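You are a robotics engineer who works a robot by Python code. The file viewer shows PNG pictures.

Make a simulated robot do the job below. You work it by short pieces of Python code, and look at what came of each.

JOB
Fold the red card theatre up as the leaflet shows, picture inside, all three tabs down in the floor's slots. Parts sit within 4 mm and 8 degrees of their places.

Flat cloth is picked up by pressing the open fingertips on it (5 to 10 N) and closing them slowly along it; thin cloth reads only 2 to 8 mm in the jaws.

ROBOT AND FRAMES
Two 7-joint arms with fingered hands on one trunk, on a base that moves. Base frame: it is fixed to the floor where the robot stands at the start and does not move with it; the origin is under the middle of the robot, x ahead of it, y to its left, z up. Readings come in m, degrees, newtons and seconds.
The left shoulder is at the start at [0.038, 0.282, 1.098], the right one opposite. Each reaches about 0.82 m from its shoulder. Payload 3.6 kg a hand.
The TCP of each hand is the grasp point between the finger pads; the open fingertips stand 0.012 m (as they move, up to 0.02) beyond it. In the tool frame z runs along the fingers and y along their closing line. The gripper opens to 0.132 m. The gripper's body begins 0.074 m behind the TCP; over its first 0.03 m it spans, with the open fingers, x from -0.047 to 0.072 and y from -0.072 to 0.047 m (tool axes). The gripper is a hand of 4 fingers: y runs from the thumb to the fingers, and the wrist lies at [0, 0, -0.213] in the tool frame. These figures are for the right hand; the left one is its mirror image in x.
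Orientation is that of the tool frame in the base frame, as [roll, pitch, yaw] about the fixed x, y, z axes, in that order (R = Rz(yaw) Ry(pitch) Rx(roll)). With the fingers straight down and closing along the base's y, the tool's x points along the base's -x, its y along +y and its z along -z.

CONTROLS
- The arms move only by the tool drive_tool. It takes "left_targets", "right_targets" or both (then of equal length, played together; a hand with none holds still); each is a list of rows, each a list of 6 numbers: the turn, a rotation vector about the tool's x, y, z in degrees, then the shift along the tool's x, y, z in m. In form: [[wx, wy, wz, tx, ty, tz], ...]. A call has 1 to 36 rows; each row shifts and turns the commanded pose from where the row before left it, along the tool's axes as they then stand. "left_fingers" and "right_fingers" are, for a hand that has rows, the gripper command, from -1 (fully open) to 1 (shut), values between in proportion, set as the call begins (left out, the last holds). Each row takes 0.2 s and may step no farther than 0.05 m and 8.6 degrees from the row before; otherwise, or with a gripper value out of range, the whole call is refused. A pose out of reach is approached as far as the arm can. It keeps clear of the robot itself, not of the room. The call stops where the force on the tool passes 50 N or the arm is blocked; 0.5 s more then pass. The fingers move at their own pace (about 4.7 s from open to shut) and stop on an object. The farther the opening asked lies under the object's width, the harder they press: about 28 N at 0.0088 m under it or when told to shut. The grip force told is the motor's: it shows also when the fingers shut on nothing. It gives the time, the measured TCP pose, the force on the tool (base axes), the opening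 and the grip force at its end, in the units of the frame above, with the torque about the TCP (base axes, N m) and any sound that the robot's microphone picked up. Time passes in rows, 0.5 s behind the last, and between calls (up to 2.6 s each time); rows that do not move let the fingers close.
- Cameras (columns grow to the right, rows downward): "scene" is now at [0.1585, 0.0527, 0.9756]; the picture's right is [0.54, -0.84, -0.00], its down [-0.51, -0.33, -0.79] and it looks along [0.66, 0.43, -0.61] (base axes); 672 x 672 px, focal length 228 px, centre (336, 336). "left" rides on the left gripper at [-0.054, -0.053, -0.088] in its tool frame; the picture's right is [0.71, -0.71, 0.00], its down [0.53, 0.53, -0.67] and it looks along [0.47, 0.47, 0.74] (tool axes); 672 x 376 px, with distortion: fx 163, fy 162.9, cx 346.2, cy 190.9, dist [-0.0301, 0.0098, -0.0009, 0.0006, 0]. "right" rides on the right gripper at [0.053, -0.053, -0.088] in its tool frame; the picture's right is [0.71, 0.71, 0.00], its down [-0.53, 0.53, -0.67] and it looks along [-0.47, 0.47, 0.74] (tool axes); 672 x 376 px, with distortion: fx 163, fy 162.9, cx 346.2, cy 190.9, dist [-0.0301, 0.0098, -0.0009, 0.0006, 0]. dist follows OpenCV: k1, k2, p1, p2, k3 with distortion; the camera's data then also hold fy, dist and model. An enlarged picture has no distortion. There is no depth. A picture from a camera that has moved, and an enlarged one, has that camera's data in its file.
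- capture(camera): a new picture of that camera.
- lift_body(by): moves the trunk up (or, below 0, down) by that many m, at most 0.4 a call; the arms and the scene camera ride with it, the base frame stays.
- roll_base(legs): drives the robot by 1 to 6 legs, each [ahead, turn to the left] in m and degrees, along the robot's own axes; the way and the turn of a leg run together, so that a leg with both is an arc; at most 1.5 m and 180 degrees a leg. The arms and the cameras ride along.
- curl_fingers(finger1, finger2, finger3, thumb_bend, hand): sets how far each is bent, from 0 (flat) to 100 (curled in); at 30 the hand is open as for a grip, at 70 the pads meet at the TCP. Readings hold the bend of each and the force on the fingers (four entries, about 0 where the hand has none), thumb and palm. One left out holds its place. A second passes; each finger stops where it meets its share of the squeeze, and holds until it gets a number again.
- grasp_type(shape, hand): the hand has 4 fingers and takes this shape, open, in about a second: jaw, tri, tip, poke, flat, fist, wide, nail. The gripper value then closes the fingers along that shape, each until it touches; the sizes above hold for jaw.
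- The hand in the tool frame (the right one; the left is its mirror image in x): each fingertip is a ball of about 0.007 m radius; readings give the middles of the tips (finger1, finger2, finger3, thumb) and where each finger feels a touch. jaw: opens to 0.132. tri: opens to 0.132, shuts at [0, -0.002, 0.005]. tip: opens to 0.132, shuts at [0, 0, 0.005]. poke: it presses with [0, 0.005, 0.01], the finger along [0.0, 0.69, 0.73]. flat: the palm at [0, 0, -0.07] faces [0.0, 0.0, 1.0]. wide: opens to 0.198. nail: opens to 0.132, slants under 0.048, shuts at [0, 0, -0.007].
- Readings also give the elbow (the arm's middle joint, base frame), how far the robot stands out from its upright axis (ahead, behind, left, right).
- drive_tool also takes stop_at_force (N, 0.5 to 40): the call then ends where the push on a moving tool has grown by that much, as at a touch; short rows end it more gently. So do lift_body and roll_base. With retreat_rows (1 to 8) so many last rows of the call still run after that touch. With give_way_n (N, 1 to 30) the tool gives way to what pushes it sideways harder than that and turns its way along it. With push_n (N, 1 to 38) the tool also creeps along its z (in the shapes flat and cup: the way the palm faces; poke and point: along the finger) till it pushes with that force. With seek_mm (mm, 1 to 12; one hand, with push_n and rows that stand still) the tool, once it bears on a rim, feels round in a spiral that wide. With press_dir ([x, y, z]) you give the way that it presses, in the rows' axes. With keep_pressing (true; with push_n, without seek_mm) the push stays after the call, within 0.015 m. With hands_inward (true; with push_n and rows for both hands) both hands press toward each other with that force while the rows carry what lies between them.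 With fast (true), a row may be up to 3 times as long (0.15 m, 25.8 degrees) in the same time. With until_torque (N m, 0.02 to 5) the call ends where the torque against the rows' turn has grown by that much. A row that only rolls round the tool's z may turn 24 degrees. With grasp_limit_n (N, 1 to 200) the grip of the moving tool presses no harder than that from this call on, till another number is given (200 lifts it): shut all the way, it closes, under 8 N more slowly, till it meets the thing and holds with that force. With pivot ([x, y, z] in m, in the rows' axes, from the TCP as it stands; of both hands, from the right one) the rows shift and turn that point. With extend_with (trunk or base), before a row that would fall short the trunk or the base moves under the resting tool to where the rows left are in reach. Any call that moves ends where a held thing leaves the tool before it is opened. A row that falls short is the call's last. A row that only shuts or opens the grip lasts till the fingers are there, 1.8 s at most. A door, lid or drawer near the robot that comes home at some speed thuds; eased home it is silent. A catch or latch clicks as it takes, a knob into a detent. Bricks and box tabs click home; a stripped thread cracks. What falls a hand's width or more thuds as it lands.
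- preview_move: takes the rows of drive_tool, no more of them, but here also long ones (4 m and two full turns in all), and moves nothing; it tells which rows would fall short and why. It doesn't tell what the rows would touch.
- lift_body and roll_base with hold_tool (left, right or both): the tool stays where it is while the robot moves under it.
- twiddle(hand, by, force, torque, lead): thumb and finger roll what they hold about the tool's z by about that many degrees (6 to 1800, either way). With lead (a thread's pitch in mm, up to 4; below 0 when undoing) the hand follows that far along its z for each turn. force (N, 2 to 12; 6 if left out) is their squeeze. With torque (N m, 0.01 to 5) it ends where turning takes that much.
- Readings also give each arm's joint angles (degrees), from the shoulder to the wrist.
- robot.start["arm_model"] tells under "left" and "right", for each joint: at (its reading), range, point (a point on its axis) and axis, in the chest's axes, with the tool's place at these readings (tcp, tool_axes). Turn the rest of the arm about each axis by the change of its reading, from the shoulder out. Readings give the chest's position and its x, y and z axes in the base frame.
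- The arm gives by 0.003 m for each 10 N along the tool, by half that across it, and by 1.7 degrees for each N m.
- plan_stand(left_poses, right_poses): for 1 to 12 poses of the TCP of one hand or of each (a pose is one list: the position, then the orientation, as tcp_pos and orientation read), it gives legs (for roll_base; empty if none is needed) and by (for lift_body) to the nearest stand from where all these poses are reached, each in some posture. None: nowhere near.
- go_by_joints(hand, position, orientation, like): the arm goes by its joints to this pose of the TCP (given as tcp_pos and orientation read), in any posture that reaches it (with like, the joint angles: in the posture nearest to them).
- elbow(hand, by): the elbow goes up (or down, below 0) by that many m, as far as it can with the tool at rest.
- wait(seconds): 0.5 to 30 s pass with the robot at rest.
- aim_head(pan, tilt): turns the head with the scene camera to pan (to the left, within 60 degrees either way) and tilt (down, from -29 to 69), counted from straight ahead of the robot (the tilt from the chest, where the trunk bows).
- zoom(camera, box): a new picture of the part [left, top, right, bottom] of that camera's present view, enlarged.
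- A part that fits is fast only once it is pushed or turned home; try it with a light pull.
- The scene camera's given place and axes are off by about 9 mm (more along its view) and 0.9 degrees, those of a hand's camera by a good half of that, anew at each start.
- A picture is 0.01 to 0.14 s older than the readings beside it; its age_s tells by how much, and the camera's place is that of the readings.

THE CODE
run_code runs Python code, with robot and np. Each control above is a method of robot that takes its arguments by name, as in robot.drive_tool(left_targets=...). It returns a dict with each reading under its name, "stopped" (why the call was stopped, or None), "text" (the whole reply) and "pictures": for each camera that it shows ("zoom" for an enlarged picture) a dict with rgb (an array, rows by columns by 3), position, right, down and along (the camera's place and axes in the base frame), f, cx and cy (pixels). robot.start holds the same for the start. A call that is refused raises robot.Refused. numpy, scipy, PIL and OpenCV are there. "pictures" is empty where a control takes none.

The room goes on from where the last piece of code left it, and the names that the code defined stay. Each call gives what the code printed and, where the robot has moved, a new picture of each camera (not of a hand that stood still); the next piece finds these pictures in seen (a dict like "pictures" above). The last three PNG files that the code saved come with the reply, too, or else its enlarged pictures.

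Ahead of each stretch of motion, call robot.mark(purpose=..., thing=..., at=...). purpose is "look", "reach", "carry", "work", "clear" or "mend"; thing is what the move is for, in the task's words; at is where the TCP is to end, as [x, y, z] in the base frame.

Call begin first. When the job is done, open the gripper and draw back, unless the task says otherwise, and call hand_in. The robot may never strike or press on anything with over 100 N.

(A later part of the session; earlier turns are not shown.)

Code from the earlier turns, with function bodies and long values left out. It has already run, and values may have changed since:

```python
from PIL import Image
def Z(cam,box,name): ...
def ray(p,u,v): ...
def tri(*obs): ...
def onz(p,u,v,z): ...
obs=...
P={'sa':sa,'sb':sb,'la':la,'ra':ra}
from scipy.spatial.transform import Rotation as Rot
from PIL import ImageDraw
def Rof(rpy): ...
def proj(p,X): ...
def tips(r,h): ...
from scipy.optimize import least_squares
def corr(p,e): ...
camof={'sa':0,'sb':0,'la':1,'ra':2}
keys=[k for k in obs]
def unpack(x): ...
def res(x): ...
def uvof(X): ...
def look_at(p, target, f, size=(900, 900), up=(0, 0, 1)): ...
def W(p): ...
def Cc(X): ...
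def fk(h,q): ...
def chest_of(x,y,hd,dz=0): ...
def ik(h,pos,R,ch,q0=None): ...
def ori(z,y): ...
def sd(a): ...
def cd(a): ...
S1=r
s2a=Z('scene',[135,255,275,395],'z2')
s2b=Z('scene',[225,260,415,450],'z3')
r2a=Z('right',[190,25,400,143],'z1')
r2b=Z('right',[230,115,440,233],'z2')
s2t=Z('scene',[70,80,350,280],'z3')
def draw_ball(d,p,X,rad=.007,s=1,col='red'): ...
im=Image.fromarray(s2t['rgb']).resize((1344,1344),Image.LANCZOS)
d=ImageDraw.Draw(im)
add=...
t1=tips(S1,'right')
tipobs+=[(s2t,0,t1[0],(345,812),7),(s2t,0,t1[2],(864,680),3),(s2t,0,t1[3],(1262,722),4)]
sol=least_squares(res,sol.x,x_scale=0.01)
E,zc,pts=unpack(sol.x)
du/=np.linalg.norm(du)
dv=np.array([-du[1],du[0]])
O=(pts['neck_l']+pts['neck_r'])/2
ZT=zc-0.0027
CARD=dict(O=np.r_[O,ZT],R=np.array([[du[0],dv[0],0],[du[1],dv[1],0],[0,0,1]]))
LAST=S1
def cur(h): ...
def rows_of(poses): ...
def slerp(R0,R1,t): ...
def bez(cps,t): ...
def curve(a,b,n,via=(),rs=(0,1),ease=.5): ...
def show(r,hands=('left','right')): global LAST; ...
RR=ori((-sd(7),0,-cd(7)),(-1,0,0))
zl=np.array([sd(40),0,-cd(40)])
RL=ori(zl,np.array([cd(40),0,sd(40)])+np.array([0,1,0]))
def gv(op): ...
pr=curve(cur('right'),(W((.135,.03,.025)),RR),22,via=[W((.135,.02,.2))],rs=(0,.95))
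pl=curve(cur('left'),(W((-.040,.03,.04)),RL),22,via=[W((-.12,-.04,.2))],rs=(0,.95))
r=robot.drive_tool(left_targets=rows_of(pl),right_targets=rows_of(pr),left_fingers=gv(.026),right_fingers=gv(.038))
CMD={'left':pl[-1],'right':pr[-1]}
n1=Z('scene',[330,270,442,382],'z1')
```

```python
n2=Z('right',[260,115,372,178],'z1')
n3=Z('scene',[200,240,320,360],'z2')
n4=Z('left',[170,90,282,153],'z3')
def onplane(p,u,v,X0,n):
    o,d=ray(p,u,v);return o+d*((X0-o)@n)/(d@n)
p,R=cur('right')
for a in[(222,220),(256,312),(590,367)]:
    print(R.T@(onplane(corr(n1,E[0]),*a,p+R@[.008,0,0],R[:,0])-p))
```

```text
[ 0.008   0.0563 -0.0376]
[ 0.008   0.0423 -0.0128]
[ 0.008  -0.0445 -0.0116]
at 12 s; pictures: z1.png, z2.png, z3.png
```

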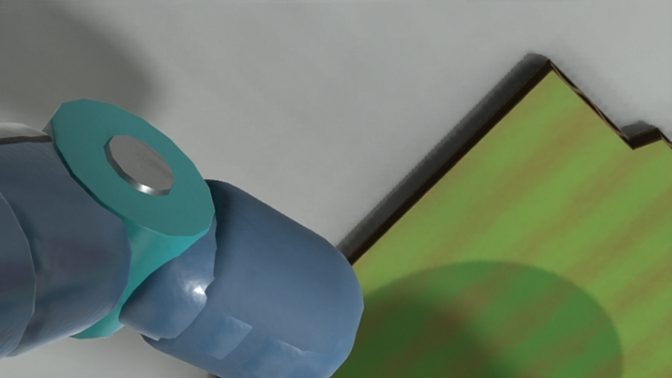

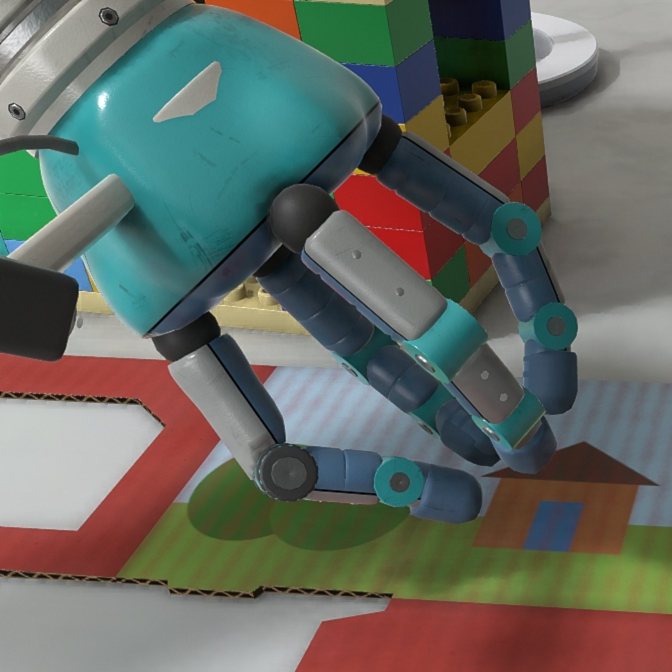

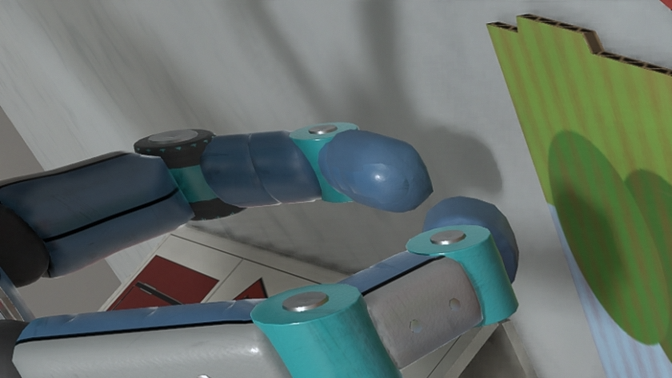

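```python
RR=ori((-sd(5),0,-cd(5)),(-1,0,0))
robot.mark(purpose='reach',thing='card theatre: back panel and right side wall',at=W((.1365,.04,.0045)).tolist())
pr=curve(cur('right'),(W((.1365,.04,.0055)),RR),4)
pl=curve(cur('left'),(W((-.040,.036,.0245)),RL),4)
r=robot.drive_tool(left_targets=rows_of(pl),right_targets=rows_of(pr));show(r)
def tooldir(h,d): return [float(a) for a in cur(h)[1].T@CARD['R']@(np.array(d,float)/np.linalg.norm(d))]
Z6=[0.0]*6
robot.mark(purpose='work',thing='hold the card theatre down by its back panel',at=W((-.040,.036,.021)).tolist())
r=robot.drive_tool(left_targets=[Z6]*4,push_n=8,press_dir=tooldir('left',(0,0,-1)),keep_pressing=True);show(r);print(r['text'])
n3=Z('scene',[200,250,320,370],'z2')
```

```text
t 12.6 stopped None
   left_touch [None, None, None, [0.0036, -0.0209, 0.0126]]
   left joints allow a turn about the tool's z of [160.0, -180.0]
   right joints allow a turn about the tool's z of [230.0, -150.0]
left tcp [-0.0398  0.035   0.0251] F [-0.5  0.3  0. ] w 0.0263 ff [0.0, 0.0, 0.1, 0.0, 0.8, 0.0] bend [63.0, 63.0, 63.0, 62.0] q [48.3, 30.3, -44.9, 81.1, 84.2, -69.3, -9.6]
   tips [[-26.5, 21.6, 30.6], [-26.0, 48.2, 30.3], [-46.8, 48.9, 13.4], [-47.0, 21.0, 12.7]]
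right tcp [0.137  0.0399 0.0066] F [ 0.2  0.2 -0.8] w 0.0381 ff [0.1, 0.0, 0.1, 0.0, 0.1, 0.0] bend [6.0, 63.0, 6.0, 52.0] q [64.8, 34.9, -69.1, 88.1, 72.0, -79.5, -20.4]
   tips [[137.5, -54.9, 14.0], [111.9, 40.9, 15.5], [137.7, 134.5, 13.7], [163.4, 40.2, 12.1]]
t 13.9 stopped None
   left_mean force [-1.46, 0.12, 6.13]
   left_still pressing with 8
   left_touch [None, None, [0.0235, -0.004, 0.0085], [0.0035, -0.0184, 0.0118]]
   right_mean force [-0.22, 0.32, 0.16]
   left joints allow a turn about the tool's z of [160.0, -180.0]
left tcp [-0.0399  0.0355  0.024 ] F [-1.3 -3.   9.3] w 0.0269 ff [0.0, 0.0, 2.1, 0.0, 7.2, 0.0] bend [63.0, 63.0, 63.0, 62.0] q [48.2, 30.1, -44.9, 80.7, 84.2, -69.1, -10.1]
   tips [[-26.5, 22.1, 29.5], [-26.1, 48.7, 29.2], [-46.6, 47.3, 12.0], [-46.3, 22.4, 12.8]]
right tcp [0.1381 0.038  0.0061] F [-0.1 -0.4  0.1] w 0.0381 ff [0.0, 0.1, 0.1, 0.1, 0.0, 0.0] bend [6.0, 63.0, 6.0, 52.0] q [64.8, 34.9, -69.1, 88.1, 71.9, -79.5, -20.3]
   tips [[138.5, -56.8, 13.3], [113.0, 39.0, 15.0], [138.9, 132.6, 13.4], [164.5, 38.2, 11.6]]
time_s: 13.9
left_tcp_pos: [0.4775, 0.3937, 0.7631]
left_orientation: [149.3, 26.9, 68.1]
left_ft_force: [-3.2, -0.4, 9.3]
left_mean force: [-1.46, 0.12, 6.13]
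left_still pressing with: 8
left_torque: [0.04, 0.13, -0.01]
left_gripper_width: 0.0269
left_finger_force: 0.1
left_shape: jaw
left_bend: [63.0, 63.0, 63.0, 62.0]
left_finger forces: [0.0, 0.0, 2.1, 0.0, 7.2, 0.0]
left_fingertips: [[-0.0192, 0.0003, 0.0043], [-0.0005, 0.0192, 0.0049], [0.0174, -0.0007, 0.0049], [-0.0007, -0.0179, 0.0044]]
left_touch: [-, -, [0.0235, -0.004, 0.0085], [0.0035, -0.0184, 0.0118]]
left_joint angles: [48.2, 30.1, -44.9, 80.7, 84.2, -69.1, -10.1]
left_elbow: [0.1184, 0.5349, 0.9244]
right_tcp_pos: [0.5701, 0.2417, 0.7452]
right_orientation: [174.9, 0.0, -149.8]
right_ft_force: [-0.4, -0.1, 0.1]
right_mean force: [-0.22, 0.32, 0.16]
right_torque: [0.03, -0.03, -0.04]
right_gripper_width: 0.0381
right_finger_force: 0.2
right_shape: nail
right_bend: [6.0, 63.0, 6.0, 52.0]
right_finger forces: [0.0, 0.1, 0.1, 0.1, 0.0, 0.0]
right_fingertips: [[0.0948, -0.0003, -0.0073], [-0.0009, 0.0258, -0.0067], [-0.0946, 0.0004, -0.0073], [-0.0004, -0.0258, -0.0078]]
right_joint angles: [64.8, 34.9, -69.1, 88.1, 71.9, -79.5, -20.3]
right_elbow: [0.5994, -0.059, 1.0004]
left joints allow a turn about the tool's z of: [160.0, -180.0]
trunk travel left (down, up): [-0.374, 0.301]
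robot x, y, heading: [0.113, 0.0564, 35.8]
stands out: [0.58, 0.259, 0.463, 0.446]
chest position: [0.1251, 0.065, 1.0979]
chest axes: [[0.8093, 0.5853, -0.0498], [-0.5861, 0.8103, 0.0], [0.0403, 0.0292, 0.9988]]
head pan, tilt: [0.0, 37.6]
at 14 s; pictures: scene, right, left, z2.png
```

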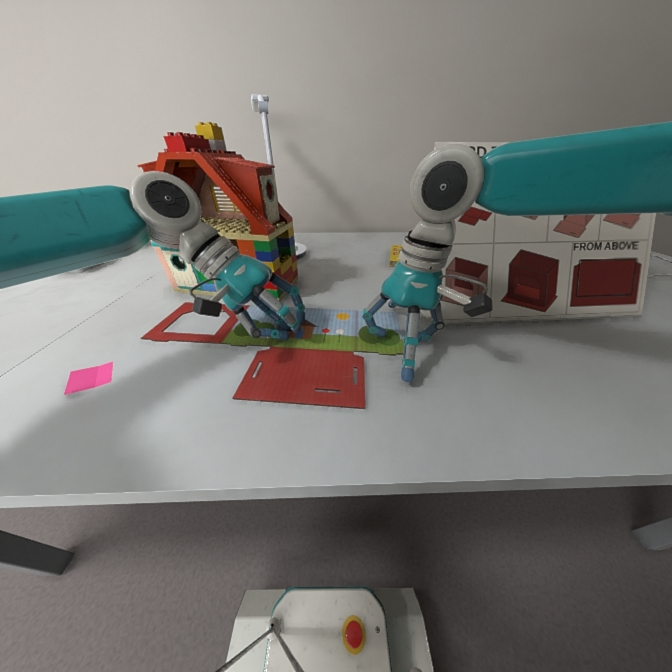

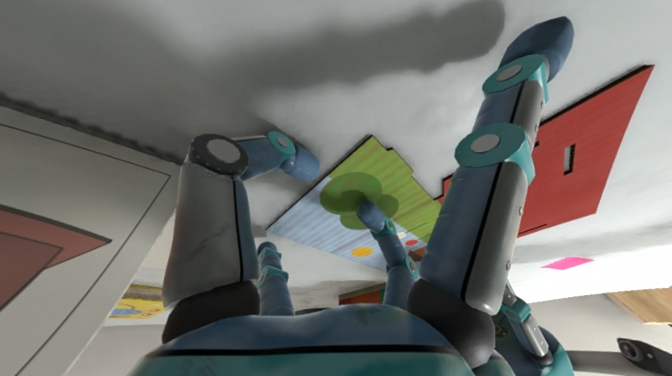

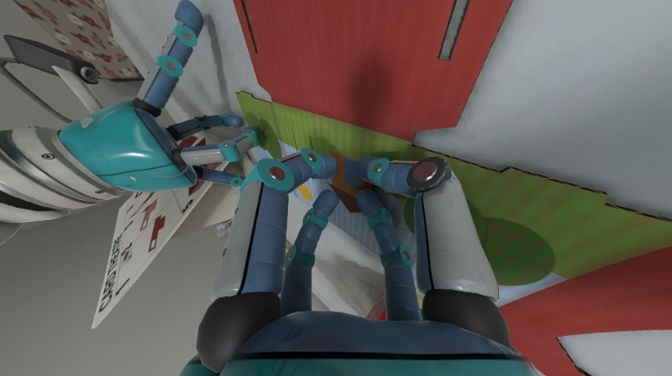

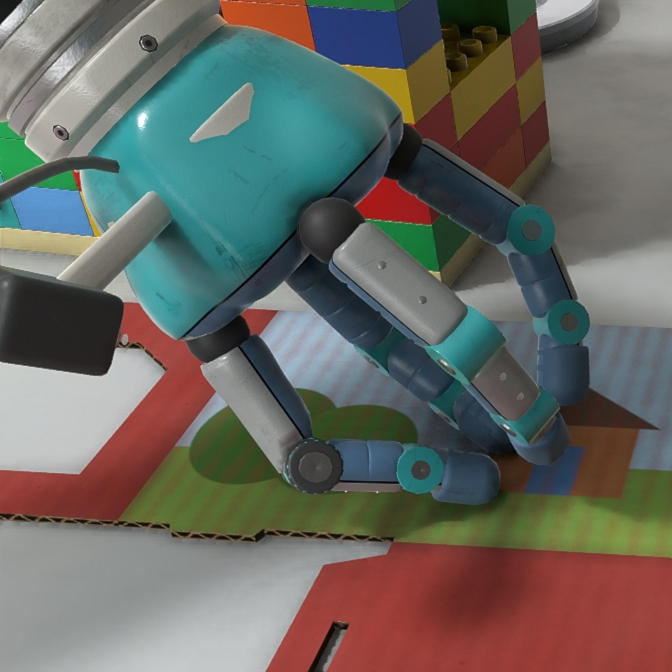

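```python
def touches(h):
    p,R=cur(h)
    return [None if t is None else (1000*Cc(p+R@np.array(t))).round(1).tolist() for t in LAST.get(h+'_touch',[None]*4)]
print(touches('left'))
def show(r,hands=('left','right')):
    global LAST
    LAST={k:v for k,v in LAST.items() if not k.endswith('_touch')};LAST.update(r)
    print('t',r['time_s'],'stopped',r['stopped'])
    for k in r:
        if k not in S1 and 'touch' not in k and 'joints allow' not in k: print('  ',k,r[k])
    for h in hands:
        print(h,'tcp',Cc(LAST[h+'_tcp_pos']),'F',(np.array(LAST[h+'_ft_force'])@CARD['R']).round(1),'w',LAST[h+'_gripper_width'],'ff',LAST[h+'_finger forces'],'q',LAST[h+'_joint angles'])
        print('   tips',(1000*Cc(tips(LAST,h))).round(1).tolist(),'touch',touches(h),LAST.get(h+'_touch'))
robot.mark(purpose='reach',thing='edge of the right side wall',at=W((.1365,.04,.003)).tolist())
r=robot.drive_tool(right_targets=[Z6]*3,push_n=3);show(r)
n2=Z('right',[260,125,372,188],'z1')
```

```text
[None, None, [-49.3, 49.3, 5.0], [-44.1, 25.0, 5.0]]
t 15.0 stopped None
   left_mean force [-1.59, 0.56, 8.85]
   left_still pressing with 8
   right_mean force [-0.2, -0.01, 0.21]
left tcp [-0.0397  0.0353  0.0255] F [-0.9  0.4  8.8] w 0.0259 ff [0.0, 0.0, 1.6, 0.0, 7.0, 0.0] q [48.2, 30.2, -44.9, 80.8, 84.2, -69.1, -10.0]
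   tips [[-26.4, 21.9, 31.0], [-25.9, 48.5, 30.7], [-46.9, 49.6, 12.7], [-46.3, 21.6, 12.9]] touch [None, None, [-49.7, 50.4, 5.4], [-44.6, 24.4, 4.7]] [None, None, [0.0252, -0.0039, 0.009], [0.0043, -0.0198, 0.0128]]
right tcp [0.1363 0.0392 0.0023] F [-0.1 -0.3  0.1] w 0.0381 ff [0.1, 0.0, 0.0, 0.0, 0.7, 0.1] q [64.5, 34.5, -69.3, 87.6, 71.7, -79.1, -20.6]
   tips [[136.6, -55.6, 9.5], [111.2, 40.2, 11.2], [137.1, 133.8, 9.6], [162.7, 39.4, 7.8]] touch [None, None, None, [162.5, 38.9, 0.5]] [None, None, None, [0.0001, -0.0263, -0.0006]]
at 15 s; pictures: scene, right, z1.png
```

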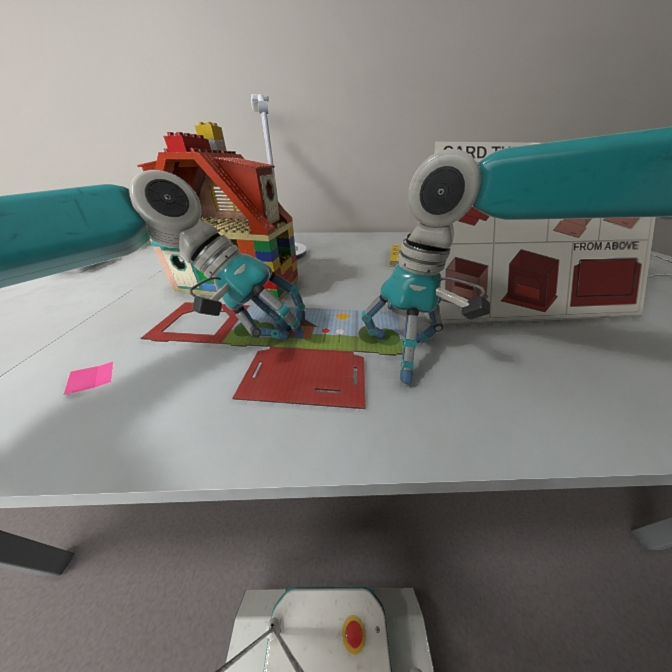

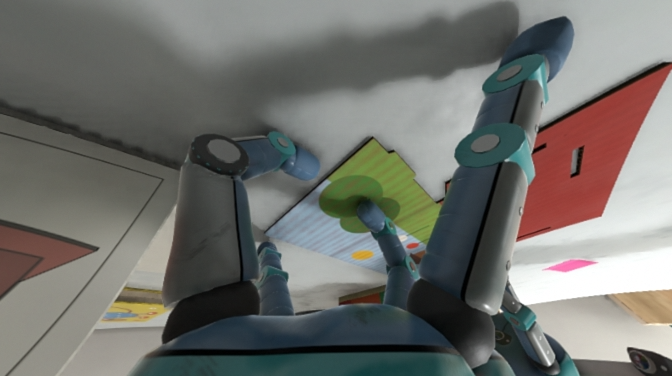

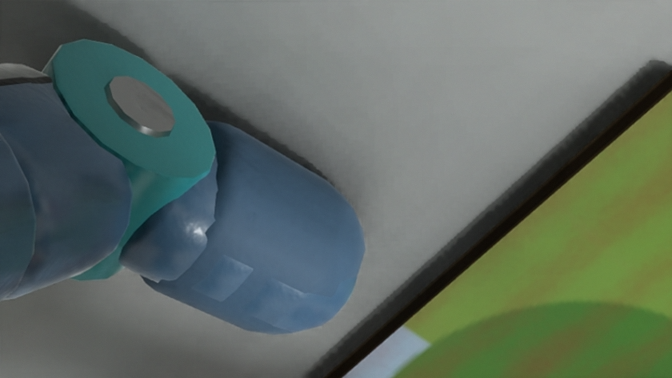

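```python
def rel(h,ds,drots=None):
    # rows from steps given in the card's axes
    p,R=cur(h);ps=[(p,R)]
    for i,d in enumerate(ds):
        p=p+CARD['R']@np.array(d,float)
        if drots is not None: R=Rot.from_rotvec(CARD['R']@np.array(drots[i],float),degrees=True).as_matrix()@R
        ps.append((p,R))
    return rows_of(ps)
robot.mark(purpose='work',thing='get the nail under the right side wall',at=W((.1255,.04,.002)).tolist())
r=robot.drive_tool(right_targets=rel('right',[(-.003,0,0),(-.003,0,0),(-.002,0,0),(-.0015,0,0),(-.001,0,0),(-.0005,0,0),(0,0,0),(0,0,0)]),push_n=2,press_dir=tooldir('right',(0,0,-1)));show(r)
n2=Z('right',[260,125,372,188],'z1')
n1=Z('scene',[350,290,440,380],'z2')
```

```text
t 17.1 stopped None
   left_mean force [1.03, 1.64, 7.88]
   left_still pressing with 8
   right_mean force [0.33, -2.03, 2.59]
left tcp [-0.0376  0.0357  0.0243] F [-0.6  2.8  7.2] w 0.0277 ff [0.0, 0.0, 0.6, 0.0, 6.2, 0.0] q [48.3, 30.1, -44.9, 80.8, 84.1, -69.1, -9.9]
   tips [[-24.2, 22.3, 29.8], [-23.8, 48.9, 29.5], [-44.7, 50.0, 11.5], [-44.4, 20.5, 11.2]] touch [None, None, [-47.4, 51.1, 3.0], [-43.0, 23.5, 3.5]] [None, None, [0.0259, -0.0041, 0.01], [0.0038, -0.021, 0.0124]]
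right tcp [0.1253 0.0381 0.0027] F [ 1.7 -0.5  2.7] w 0.0382 ff [0.0, 0.1, 0.0, 0.1, 3.4, 0.0] q [65.1, 32.7, -69.4, 86.3, 71.4, -79.5, -19.9]
   tips [[125.6, -56.7, 10.1], [100.2, 39.2, 11.6], [126.1, 132.7, 9.8], [151.7, 38.4, 8.2]] touch [None, None, None, [149.0, 38.1, 1.5]] [None, None, None, [-0.0001, -0.0237, -0.0009]]
at 17 s; pictures: scene, right, z1.png, z2.png
```

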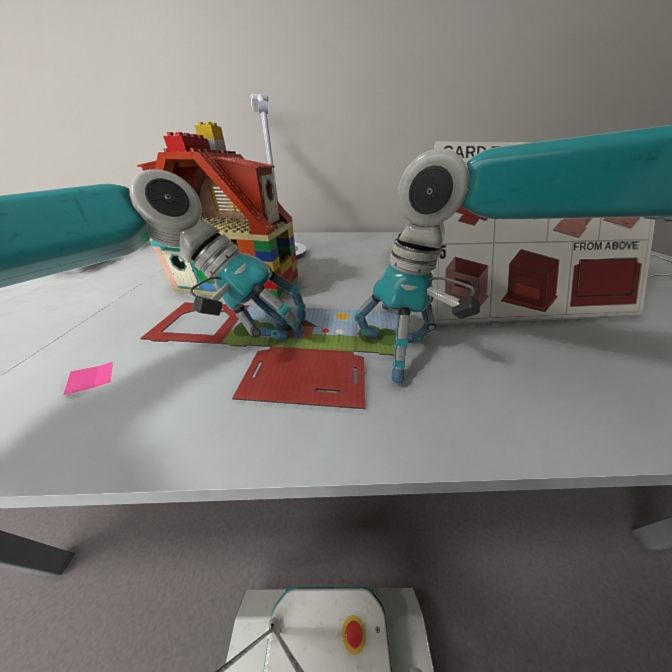

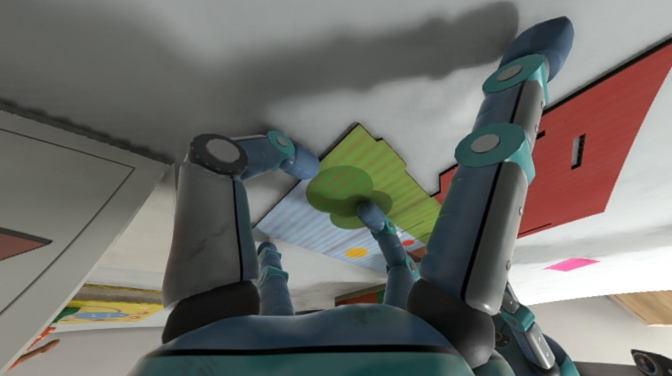

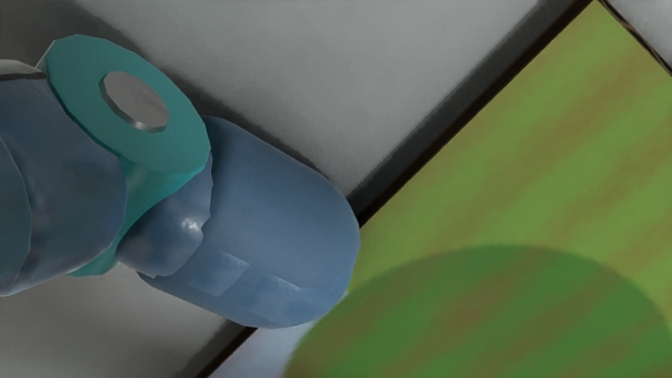

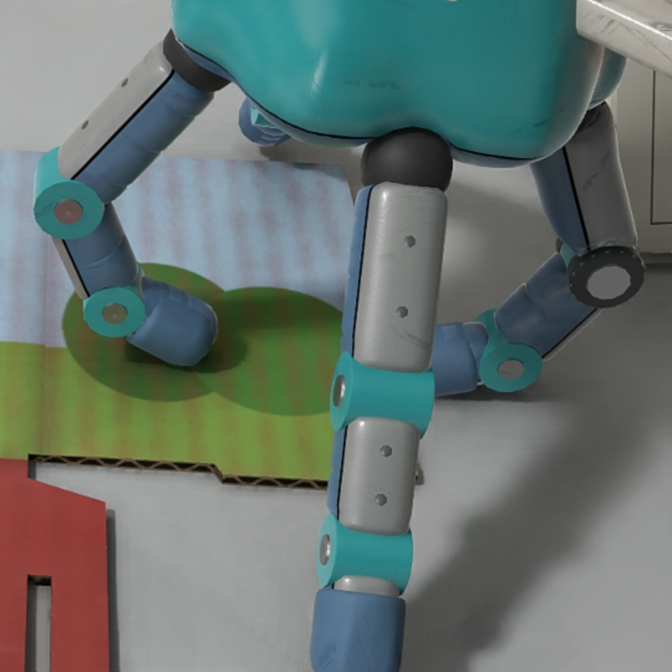

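```python
T=0.0027;HW=0.0702;DL=0.0801;DR=0.0782;FW=0.1404;V0=0.0015;V1=0.1245;TB=0.0032
def panels(aR,aL,aF,ph):
    # returns dict name -> f(d,v,s) giving card-frame point; s=+1 inner face, -1 outer
    Rp=Rot.from_rotvec([ph,0,0],degrees=True).as_matrix();h=np.array([0,0,T/2]);ev=np.array([0,1.,0])
    def mk(o,e,n): return lambda d,v,s: h+Rp@(o+d*e+v*ev+s*T/2*n)
    eL=np.array([-cd(aL),0,sd(aL)]);a=aL+aF
    return dict(B=mk(np.zeros(3),np.array([1.,0,0]),np.array([0,0,1.])),
      R=mk(np.array([HW,0,0]),np.array([cd(aR),0,sd(aR)]),np.array([-sd(aR),0,cd(aR)])),
      L=mk(np.array([-HW,0,0]),eL,np.array([sd(aL),0,cd(aL)])),
      F=mk(np.array([-HW,0,0])+DL*eL,np.array([-cd(a),0,sd(a)]),np.array([sd(a),0,cd(a)])),
      G=lambda d,v,s: np.array([d,v,T/2+s*T/2]))
def tabbed(L,c): return [(0,V0),(c-.0143,V0),(c-.0127,V0-TB),(c+.0127,V0-TB),(c+.0143,V0),(L,V0),(L,V1),(0,V1),(0,V0)]
def rect(a,b,c,d): return [(a,c),(b,c),(b,d),(a,d),(a,c)]
OUT={'R':[tabbed(DR,.0502)],'L':[tabbed(DL,.0502)],'F':[tabbed(FW,.1053),[(.022,.022),(.1184,.022),(.1184,.082),(.1,.098),(.0404,.098),(.022,.082),(.022,.022)]],'B':[rect(-HW,HW,0,V1)],
 'G':[[(-.0675,0),(-.0675,-.0066),(-.0832,-.0127),(-.0832,-.1028),(.0832,-.1028),(.0832,-.0127),(.0675,-.0066),(.0675,0)],rect(-.0726,-.068,-.0665,-.0346),rect(.068,.0726,-.0665,-.0346),rect(.0183,.0521,-.0828,-.0785)]}
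def overlay(p,ang,name,pose=(0,0,0),s=2,faces=(1,),e=None):
    im=Image.fromarray(p['rgb']);im=im.resize((s*im.width,s*im.height),Image.LANCZOS);d=ImageDraw.Draw(im);pn=panels(*ang)
    Rz=Rot.from_euler('z',pose[2],degrees=True).as_matrix();t=np.array([pose[0],pose[1],pose[3] if len(pose)>3 else 0])
    for k,ls in OUT.items():
        for l in ls:
            for f in faces:
                d.line([tuple(s*proj(p,W(t+Rz@pn[k](a,b,f)))[0]) for a,b in l],fill='yellow' if f==1 else 'cyan')
    im.save(name+'.png')
def zz(cam,box):
    return corr(robot.zoom(camera=cam,box=[int(b) for b in box])['pictures']['zoom'],E[['scene','left','right'].index(cam)])
a=zz('scene',[310,300,422,412]);overlay(a,(0,0,0,0),'z1');print(Cc(a['position']))
a=zz('left',[220,70,332,133]);Image.fromarray(a['rgb']).save('z2.png')
a=zz('right',[220,100,420,240]);Image.fromarray(a['rgb']).save('z3.png')
```

```text
[ 0.0624 -0.2701  0.2395]
at 17 s; pictures: z1.png, z2.png, z3.png
```

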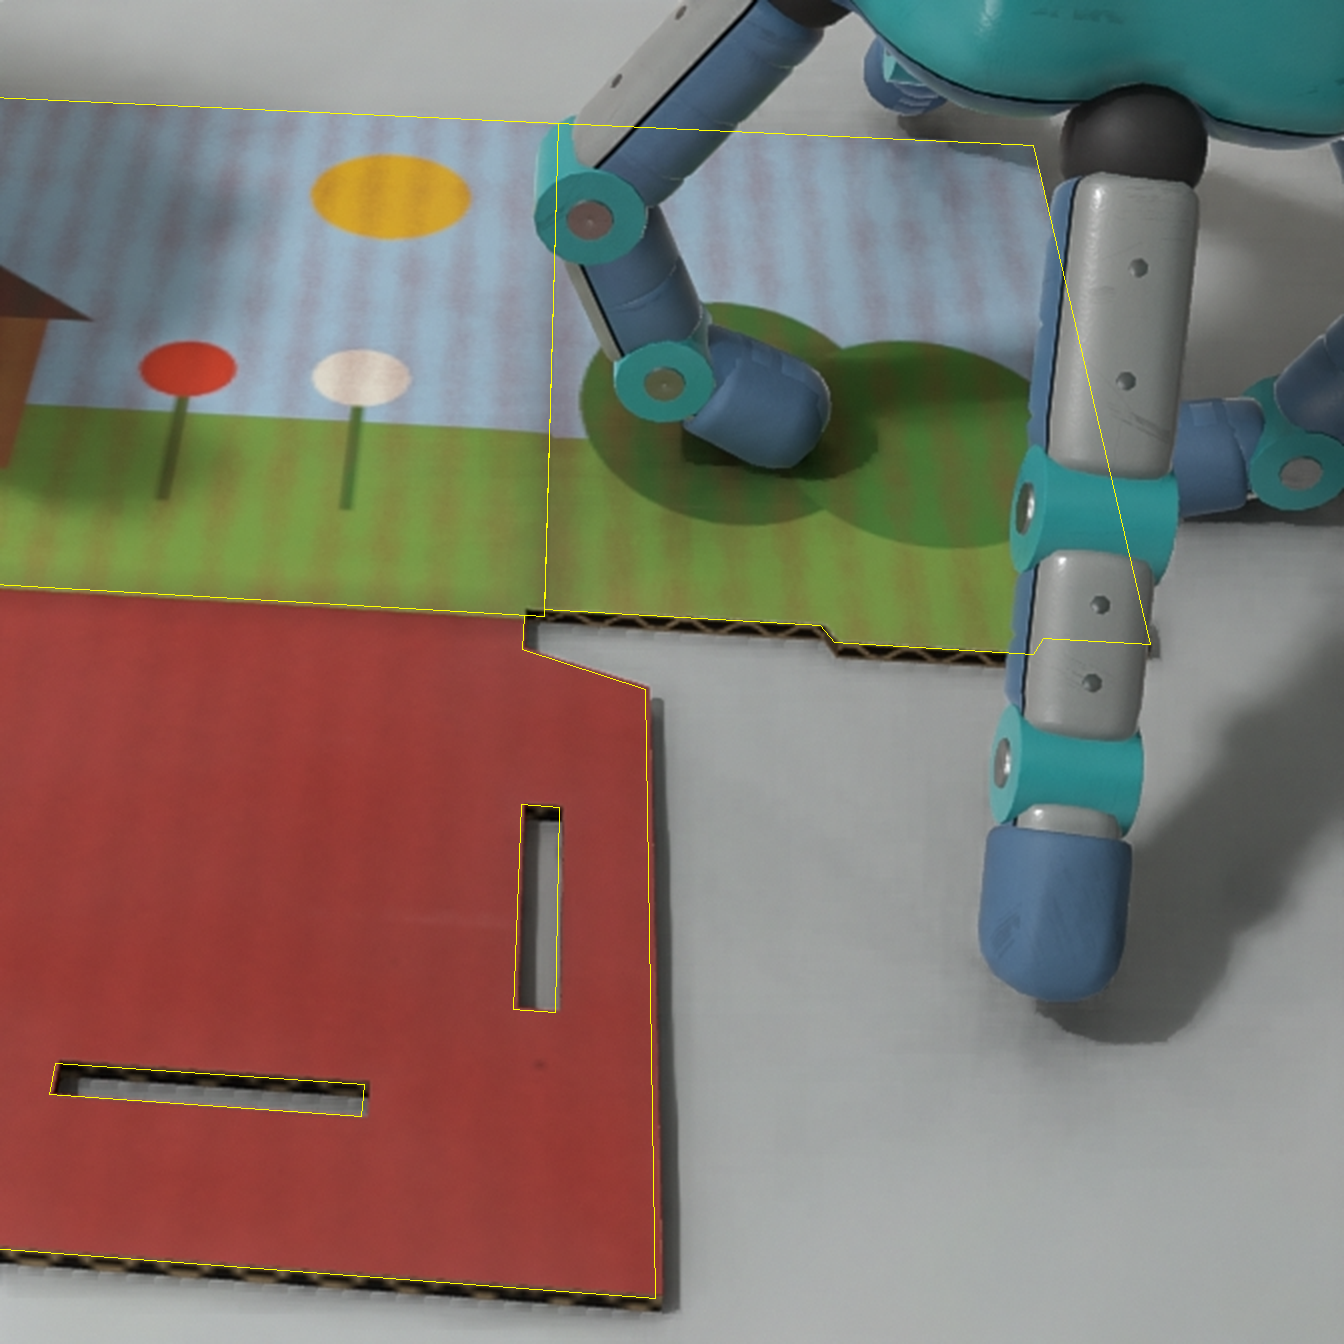

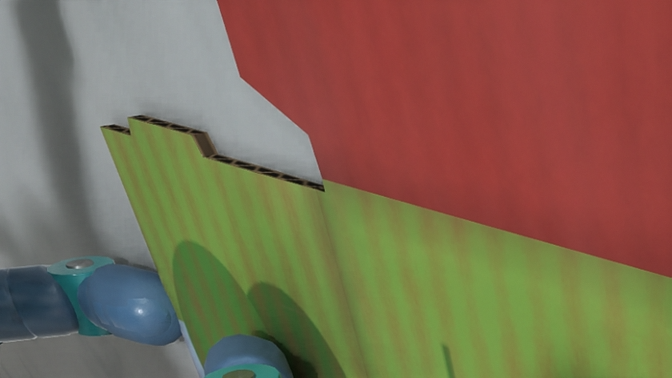

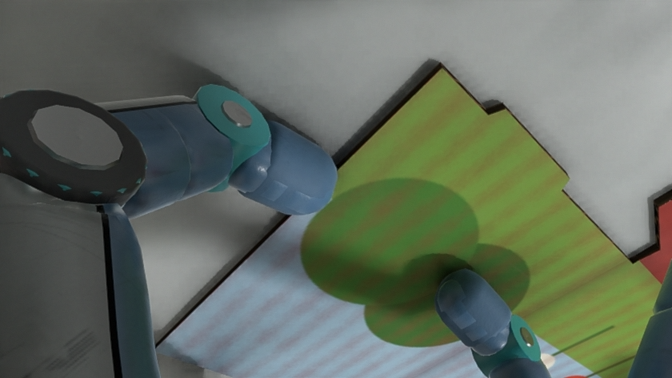

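```python
print([Cc(onz(a,*q,zc+.001)) for q in[(441,68),(338,171),(163,345)]], Cc(tips(LAST,'right'))[3])
b=zz('scene',[310,300,422,412])
print('DIP',Cc(onplane(b,1301/2,468/2,W((0,.0315,0)),CARD['R'][:,1])),'DIP2',Cc(onplane(b,663/2,383/2,W((0,.0315,0)),CARD['R'][:,1])),'tip2',Cc(onplane(b,776/2,413/2,W((0,.039,0)),CARD['R'][:,1])))
c=zz('left',[228,105,270,133]);im=Image.fromarray(c['rgb']);d=ImageDraw.Draw(im);draw_ball(d,c,tips(LAST,'right')[3]);d.line([tuple(proj(c,W((.1484,v,T)))[0]) for v in(0,.12)],fill='yellow');im.save('z1.png')
c=zz('right',[275,135,345,190]);im=Image.fromarray(c['rgb']);d=ImageDraw.Draw(im);draw_ball(d,c,tips(LAST,'right')[3]);d.line([tuple(proj(c,W((.1484,v,T)))[0]) for v in(0,.12)],fill='yellow');im.save('z2.png')
```

```text
[array([0.1483, 0.0022, 0.0037]), array([0.148 , 0.0327, 0.0037]), array([0.1474, 0.1212, 0.0037])] [0.1517 0.0384 0.0082]
DIP [0.1718 0.0315 0.0098] DIP2 [0.0848 0.0315 0.0185] tip2 [0.1014 0.039  0.0088]
at 17 s; pictures: z1.png, z2.png
```

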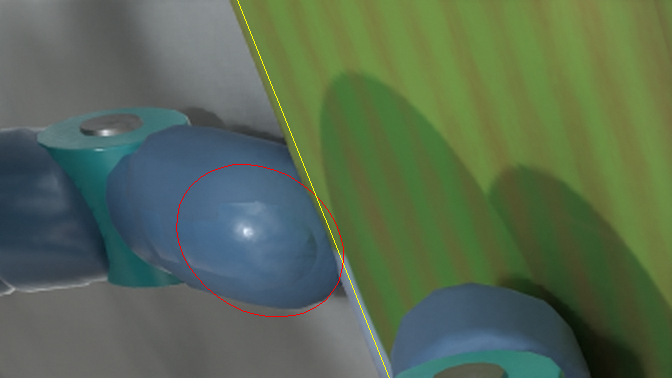

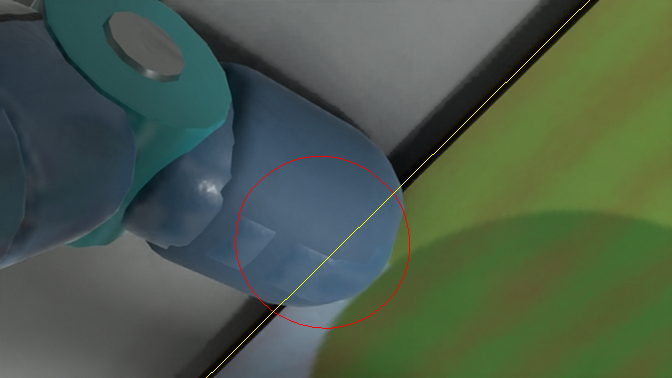

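```python
r=robot.drive_tool(right_targets=rel('right',[(-.0015,0,0),(-.001,0,0),(0,0,0),(0,0,0)]));show(r)
print(np.array(r['right_mean force'])@CARD['R'],r['right_fingertips'])
c=zz('left',[220,70,332,133]);Image.fromarray(c['rgb']).save('z2.png')
a=zz('scene',[350,320,420,390]);overlay(a,(0,0,0,0),'z1',s=1)
```

```text
t 18.4 stopped None
   left_mean force [0.76, 1.94, 6.84]
   left_still pressing with 8
   right_mean force [1.05, -3.78, 3.72]
left tcp [-0.0379  0.0354  0.0242] F [-1.9  1.5  6.4] w 0.027 ff [0.0, 0.0, 0.1, 0.0, 7.0, 0.0] q [48.3, 30.2, -44.9, 80.8, 84.1, -69.1, -9.9]
   tips [[-24.5, 22.0, 29.7], [-24.1, 48.6, 29.4], [-44.7, 49.3, 10.5], [-44.8, 20.2, 11.2]] touch [None, None, None, [-43.3, 23.4, 3.6]] [None, None, None, [0.0038, -0.0208, 0.0122]]
right tcp [0.1252 0.0385 0.0028] F [ 4.8 -0.6  3.1] w 0.0383 ff [0.1, 0.0, 0.1, 0.0, 6.3, 0.1] q [65.2, 32.5, -69.4, 86.1, 71.4, -79.6, -19.9]
   tips [[125.3, -56.3, 10.2], [100.0, 39.6, 11.6], [126.1, 133.1, 9.9], [151.5, 38.7, 8.4]] touch [None, None, None, [148.7, 37.7, 3.2]] [None, None, None, [0.0006, -0.0234, -0.0024]]
[ 3.7889 -1.0172  3.72  ] [[0.0948, -0.0003, -0.0073], [-0.0009, 0.0258, -0.0067], [-0.0946, 0.0004, -0.0073], [-0.0004, -0.0258, -0.0078]]
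at 18 s; pictures: scene, z2.png, z1.png
```

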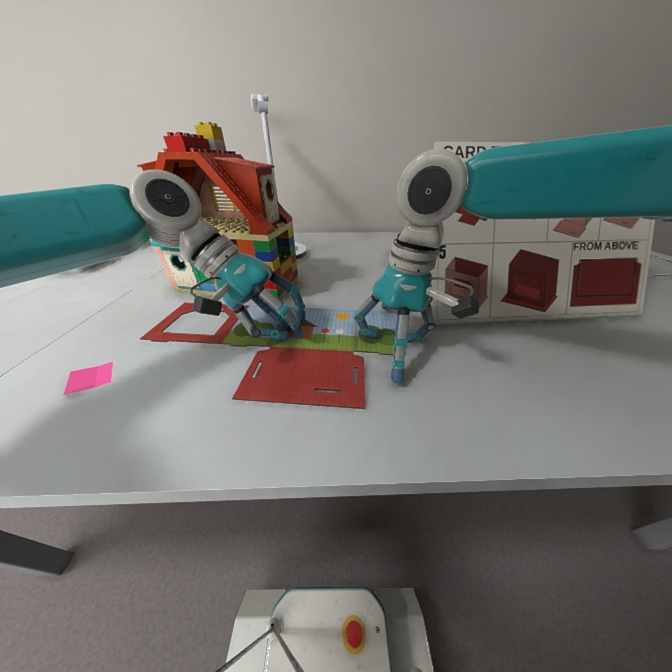

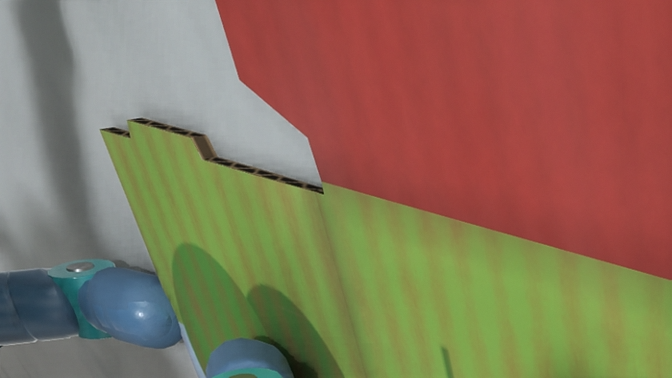

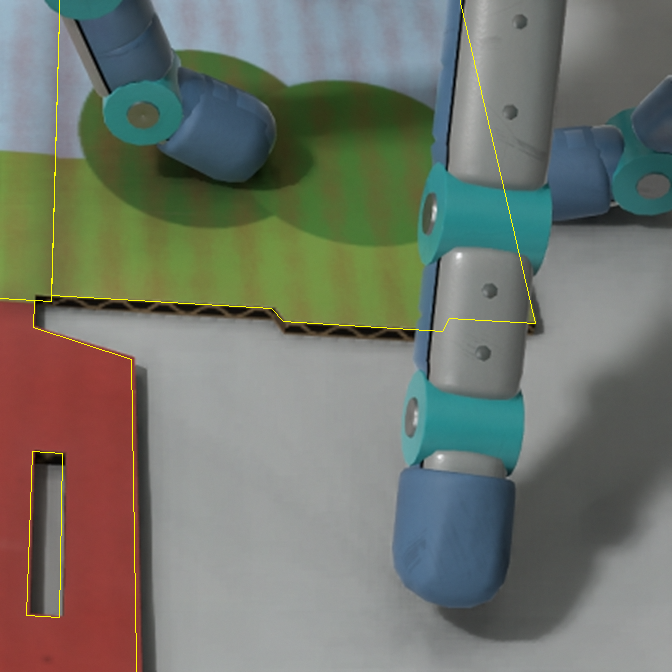

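```python
robot.mark(purpose='work',thing='fold up the right side wall',at=W((.122,.04,.02)).tolist())
r=robot.drive_tool(right_targets=rel('right',[(-.0002,0,.0015),(-.0002,0,.002),(-.0002,0,.003),(-.0004,0,.004),(-.0006,0,.004),(-.0008,0,.004)]));show(r)
c=zz('left',[220,70,332,133]);Image.fromarray(c['rgb']).save('z2.png')
a=zz('scene',[320,280,432,392]);overlay(a,(12,0,0,0),'z1',s=1)
```

```text
t 20.1 stopped None
   left_still pressing with 8
left tcp [-0.0399  0.0366  0.0255] F [-1.9 -0.9  9.2] w 0.0266 ff [0.0, 0.0, 0.1, 0.0, 8.5, 0.0] q [48.3, 30.2, -44.8, 80.7, 84.2, -69.3, -10.0]
   tips [[-26.6, 23.2, 31.0], [-26.1, 49.8, 30.7], [-46.8, 50.5, 11.8], [-46.9, 21.4, 12.5]] touch [None, None, None, [-45.9, 24.7, 3.9]] [None, None, None, [0.0046, -0.0214, 0.0127]]
right tcp [0.1228 0.0378 0.0195] F [ 4.1  0.5 -0.3] w 0.0377 ff [0.1, 0.0, 0.0, 0.0, 4.9, 0.1] q [66.4, 33.0, -68.4, 87.5, 72.4, -81.3, -19.0]
   tips [[123.0, -57.0, 26.7], [97.7, 38.9, 28.4], [123.8, 132.4, 26.8], [149.2, 38.0, 25.1]] touch [None, None, None, [145.3, 35.6, 17.3]] [None, None, None, [0.0021, -0.0226, 0.0003]]
at 20 s; pictures: scene, right, z2.png, z1.png
```

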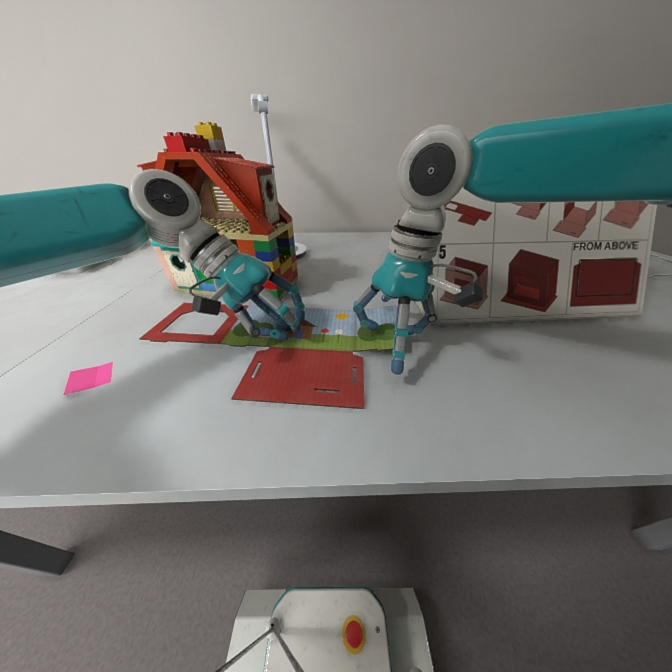

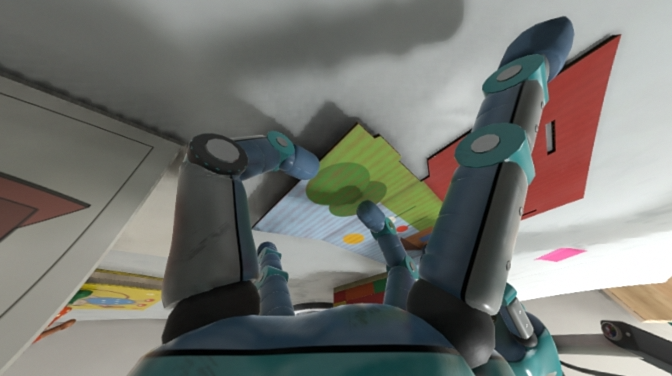

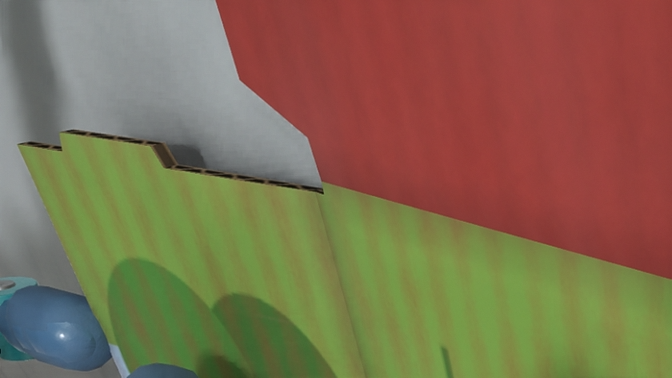

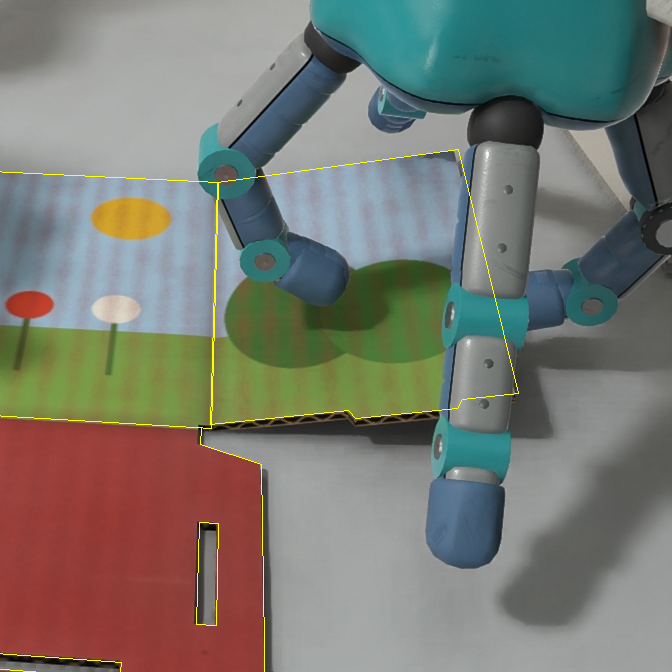

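```python
def ease(n,e=.5):
    t=np.linspace(0,1,n+1);return (1-e)*t+e*t*t*(3-2*t)
th=11.7+(100-11.7)*ease(16)
c=np.array([[ (DR-.0022)*cd(t),0,(DR-.0022)*sd(t)] for t in th])
robot.mark(purpose='work',thing='fold up the right side wall',at=(cur('right')[0]+CARD['R']@(c[-1]-c[0])).tolist())
r=robot.drive_tool(right_targets=rel('right',np.diff(c,axis=0)));show(r)
a=zz('scene',[280,250,420,390]);overlay(a,(100,0,0,0),'z1',s=2)
```

```text
t 24.0 stopped None
   left_still pressing with 8
left tcp [-0.0399  0.0366  0.0251] F [-1.6 -0.9  7.9] w 0.0267 ff [0.0, 0.0, 0.1, 0.1, 7.8, 0.0] q [48.3, 30.2, -44.8, 80.7, 84.2, -69.3, -10.0]
   tips [[-26.6, 23.2, 30.6], [-26.1, 49.8, 30.3], [-47.2, 50.1, 13.2], [-47.2, 23.2, 12.5]] touch [None, None, None, [-45.3, 26.0, 5.1]] [None, None, None, [0.0045, -0.0195, 0.0119]]
right tcp [0.0333 0.0395 0.0824] F [-0.9 -0.1  0. ] w 0.0368 ff [0.0, 0.1, 0.0, 0.0, 0.0, 0.2] q [76.0, 20.9, -65.9, 77.8, 75.5, -86.9, -15.4]
   tips [[33.5, -55.4, 89.5], [8.2, 40.5, 91.3], [34.3, 134.0, 89.9], [59.8, 39.3, 87.8]] touch [None, None, None, None] None
at 24 s; pictures: scene, right, z1.png
```

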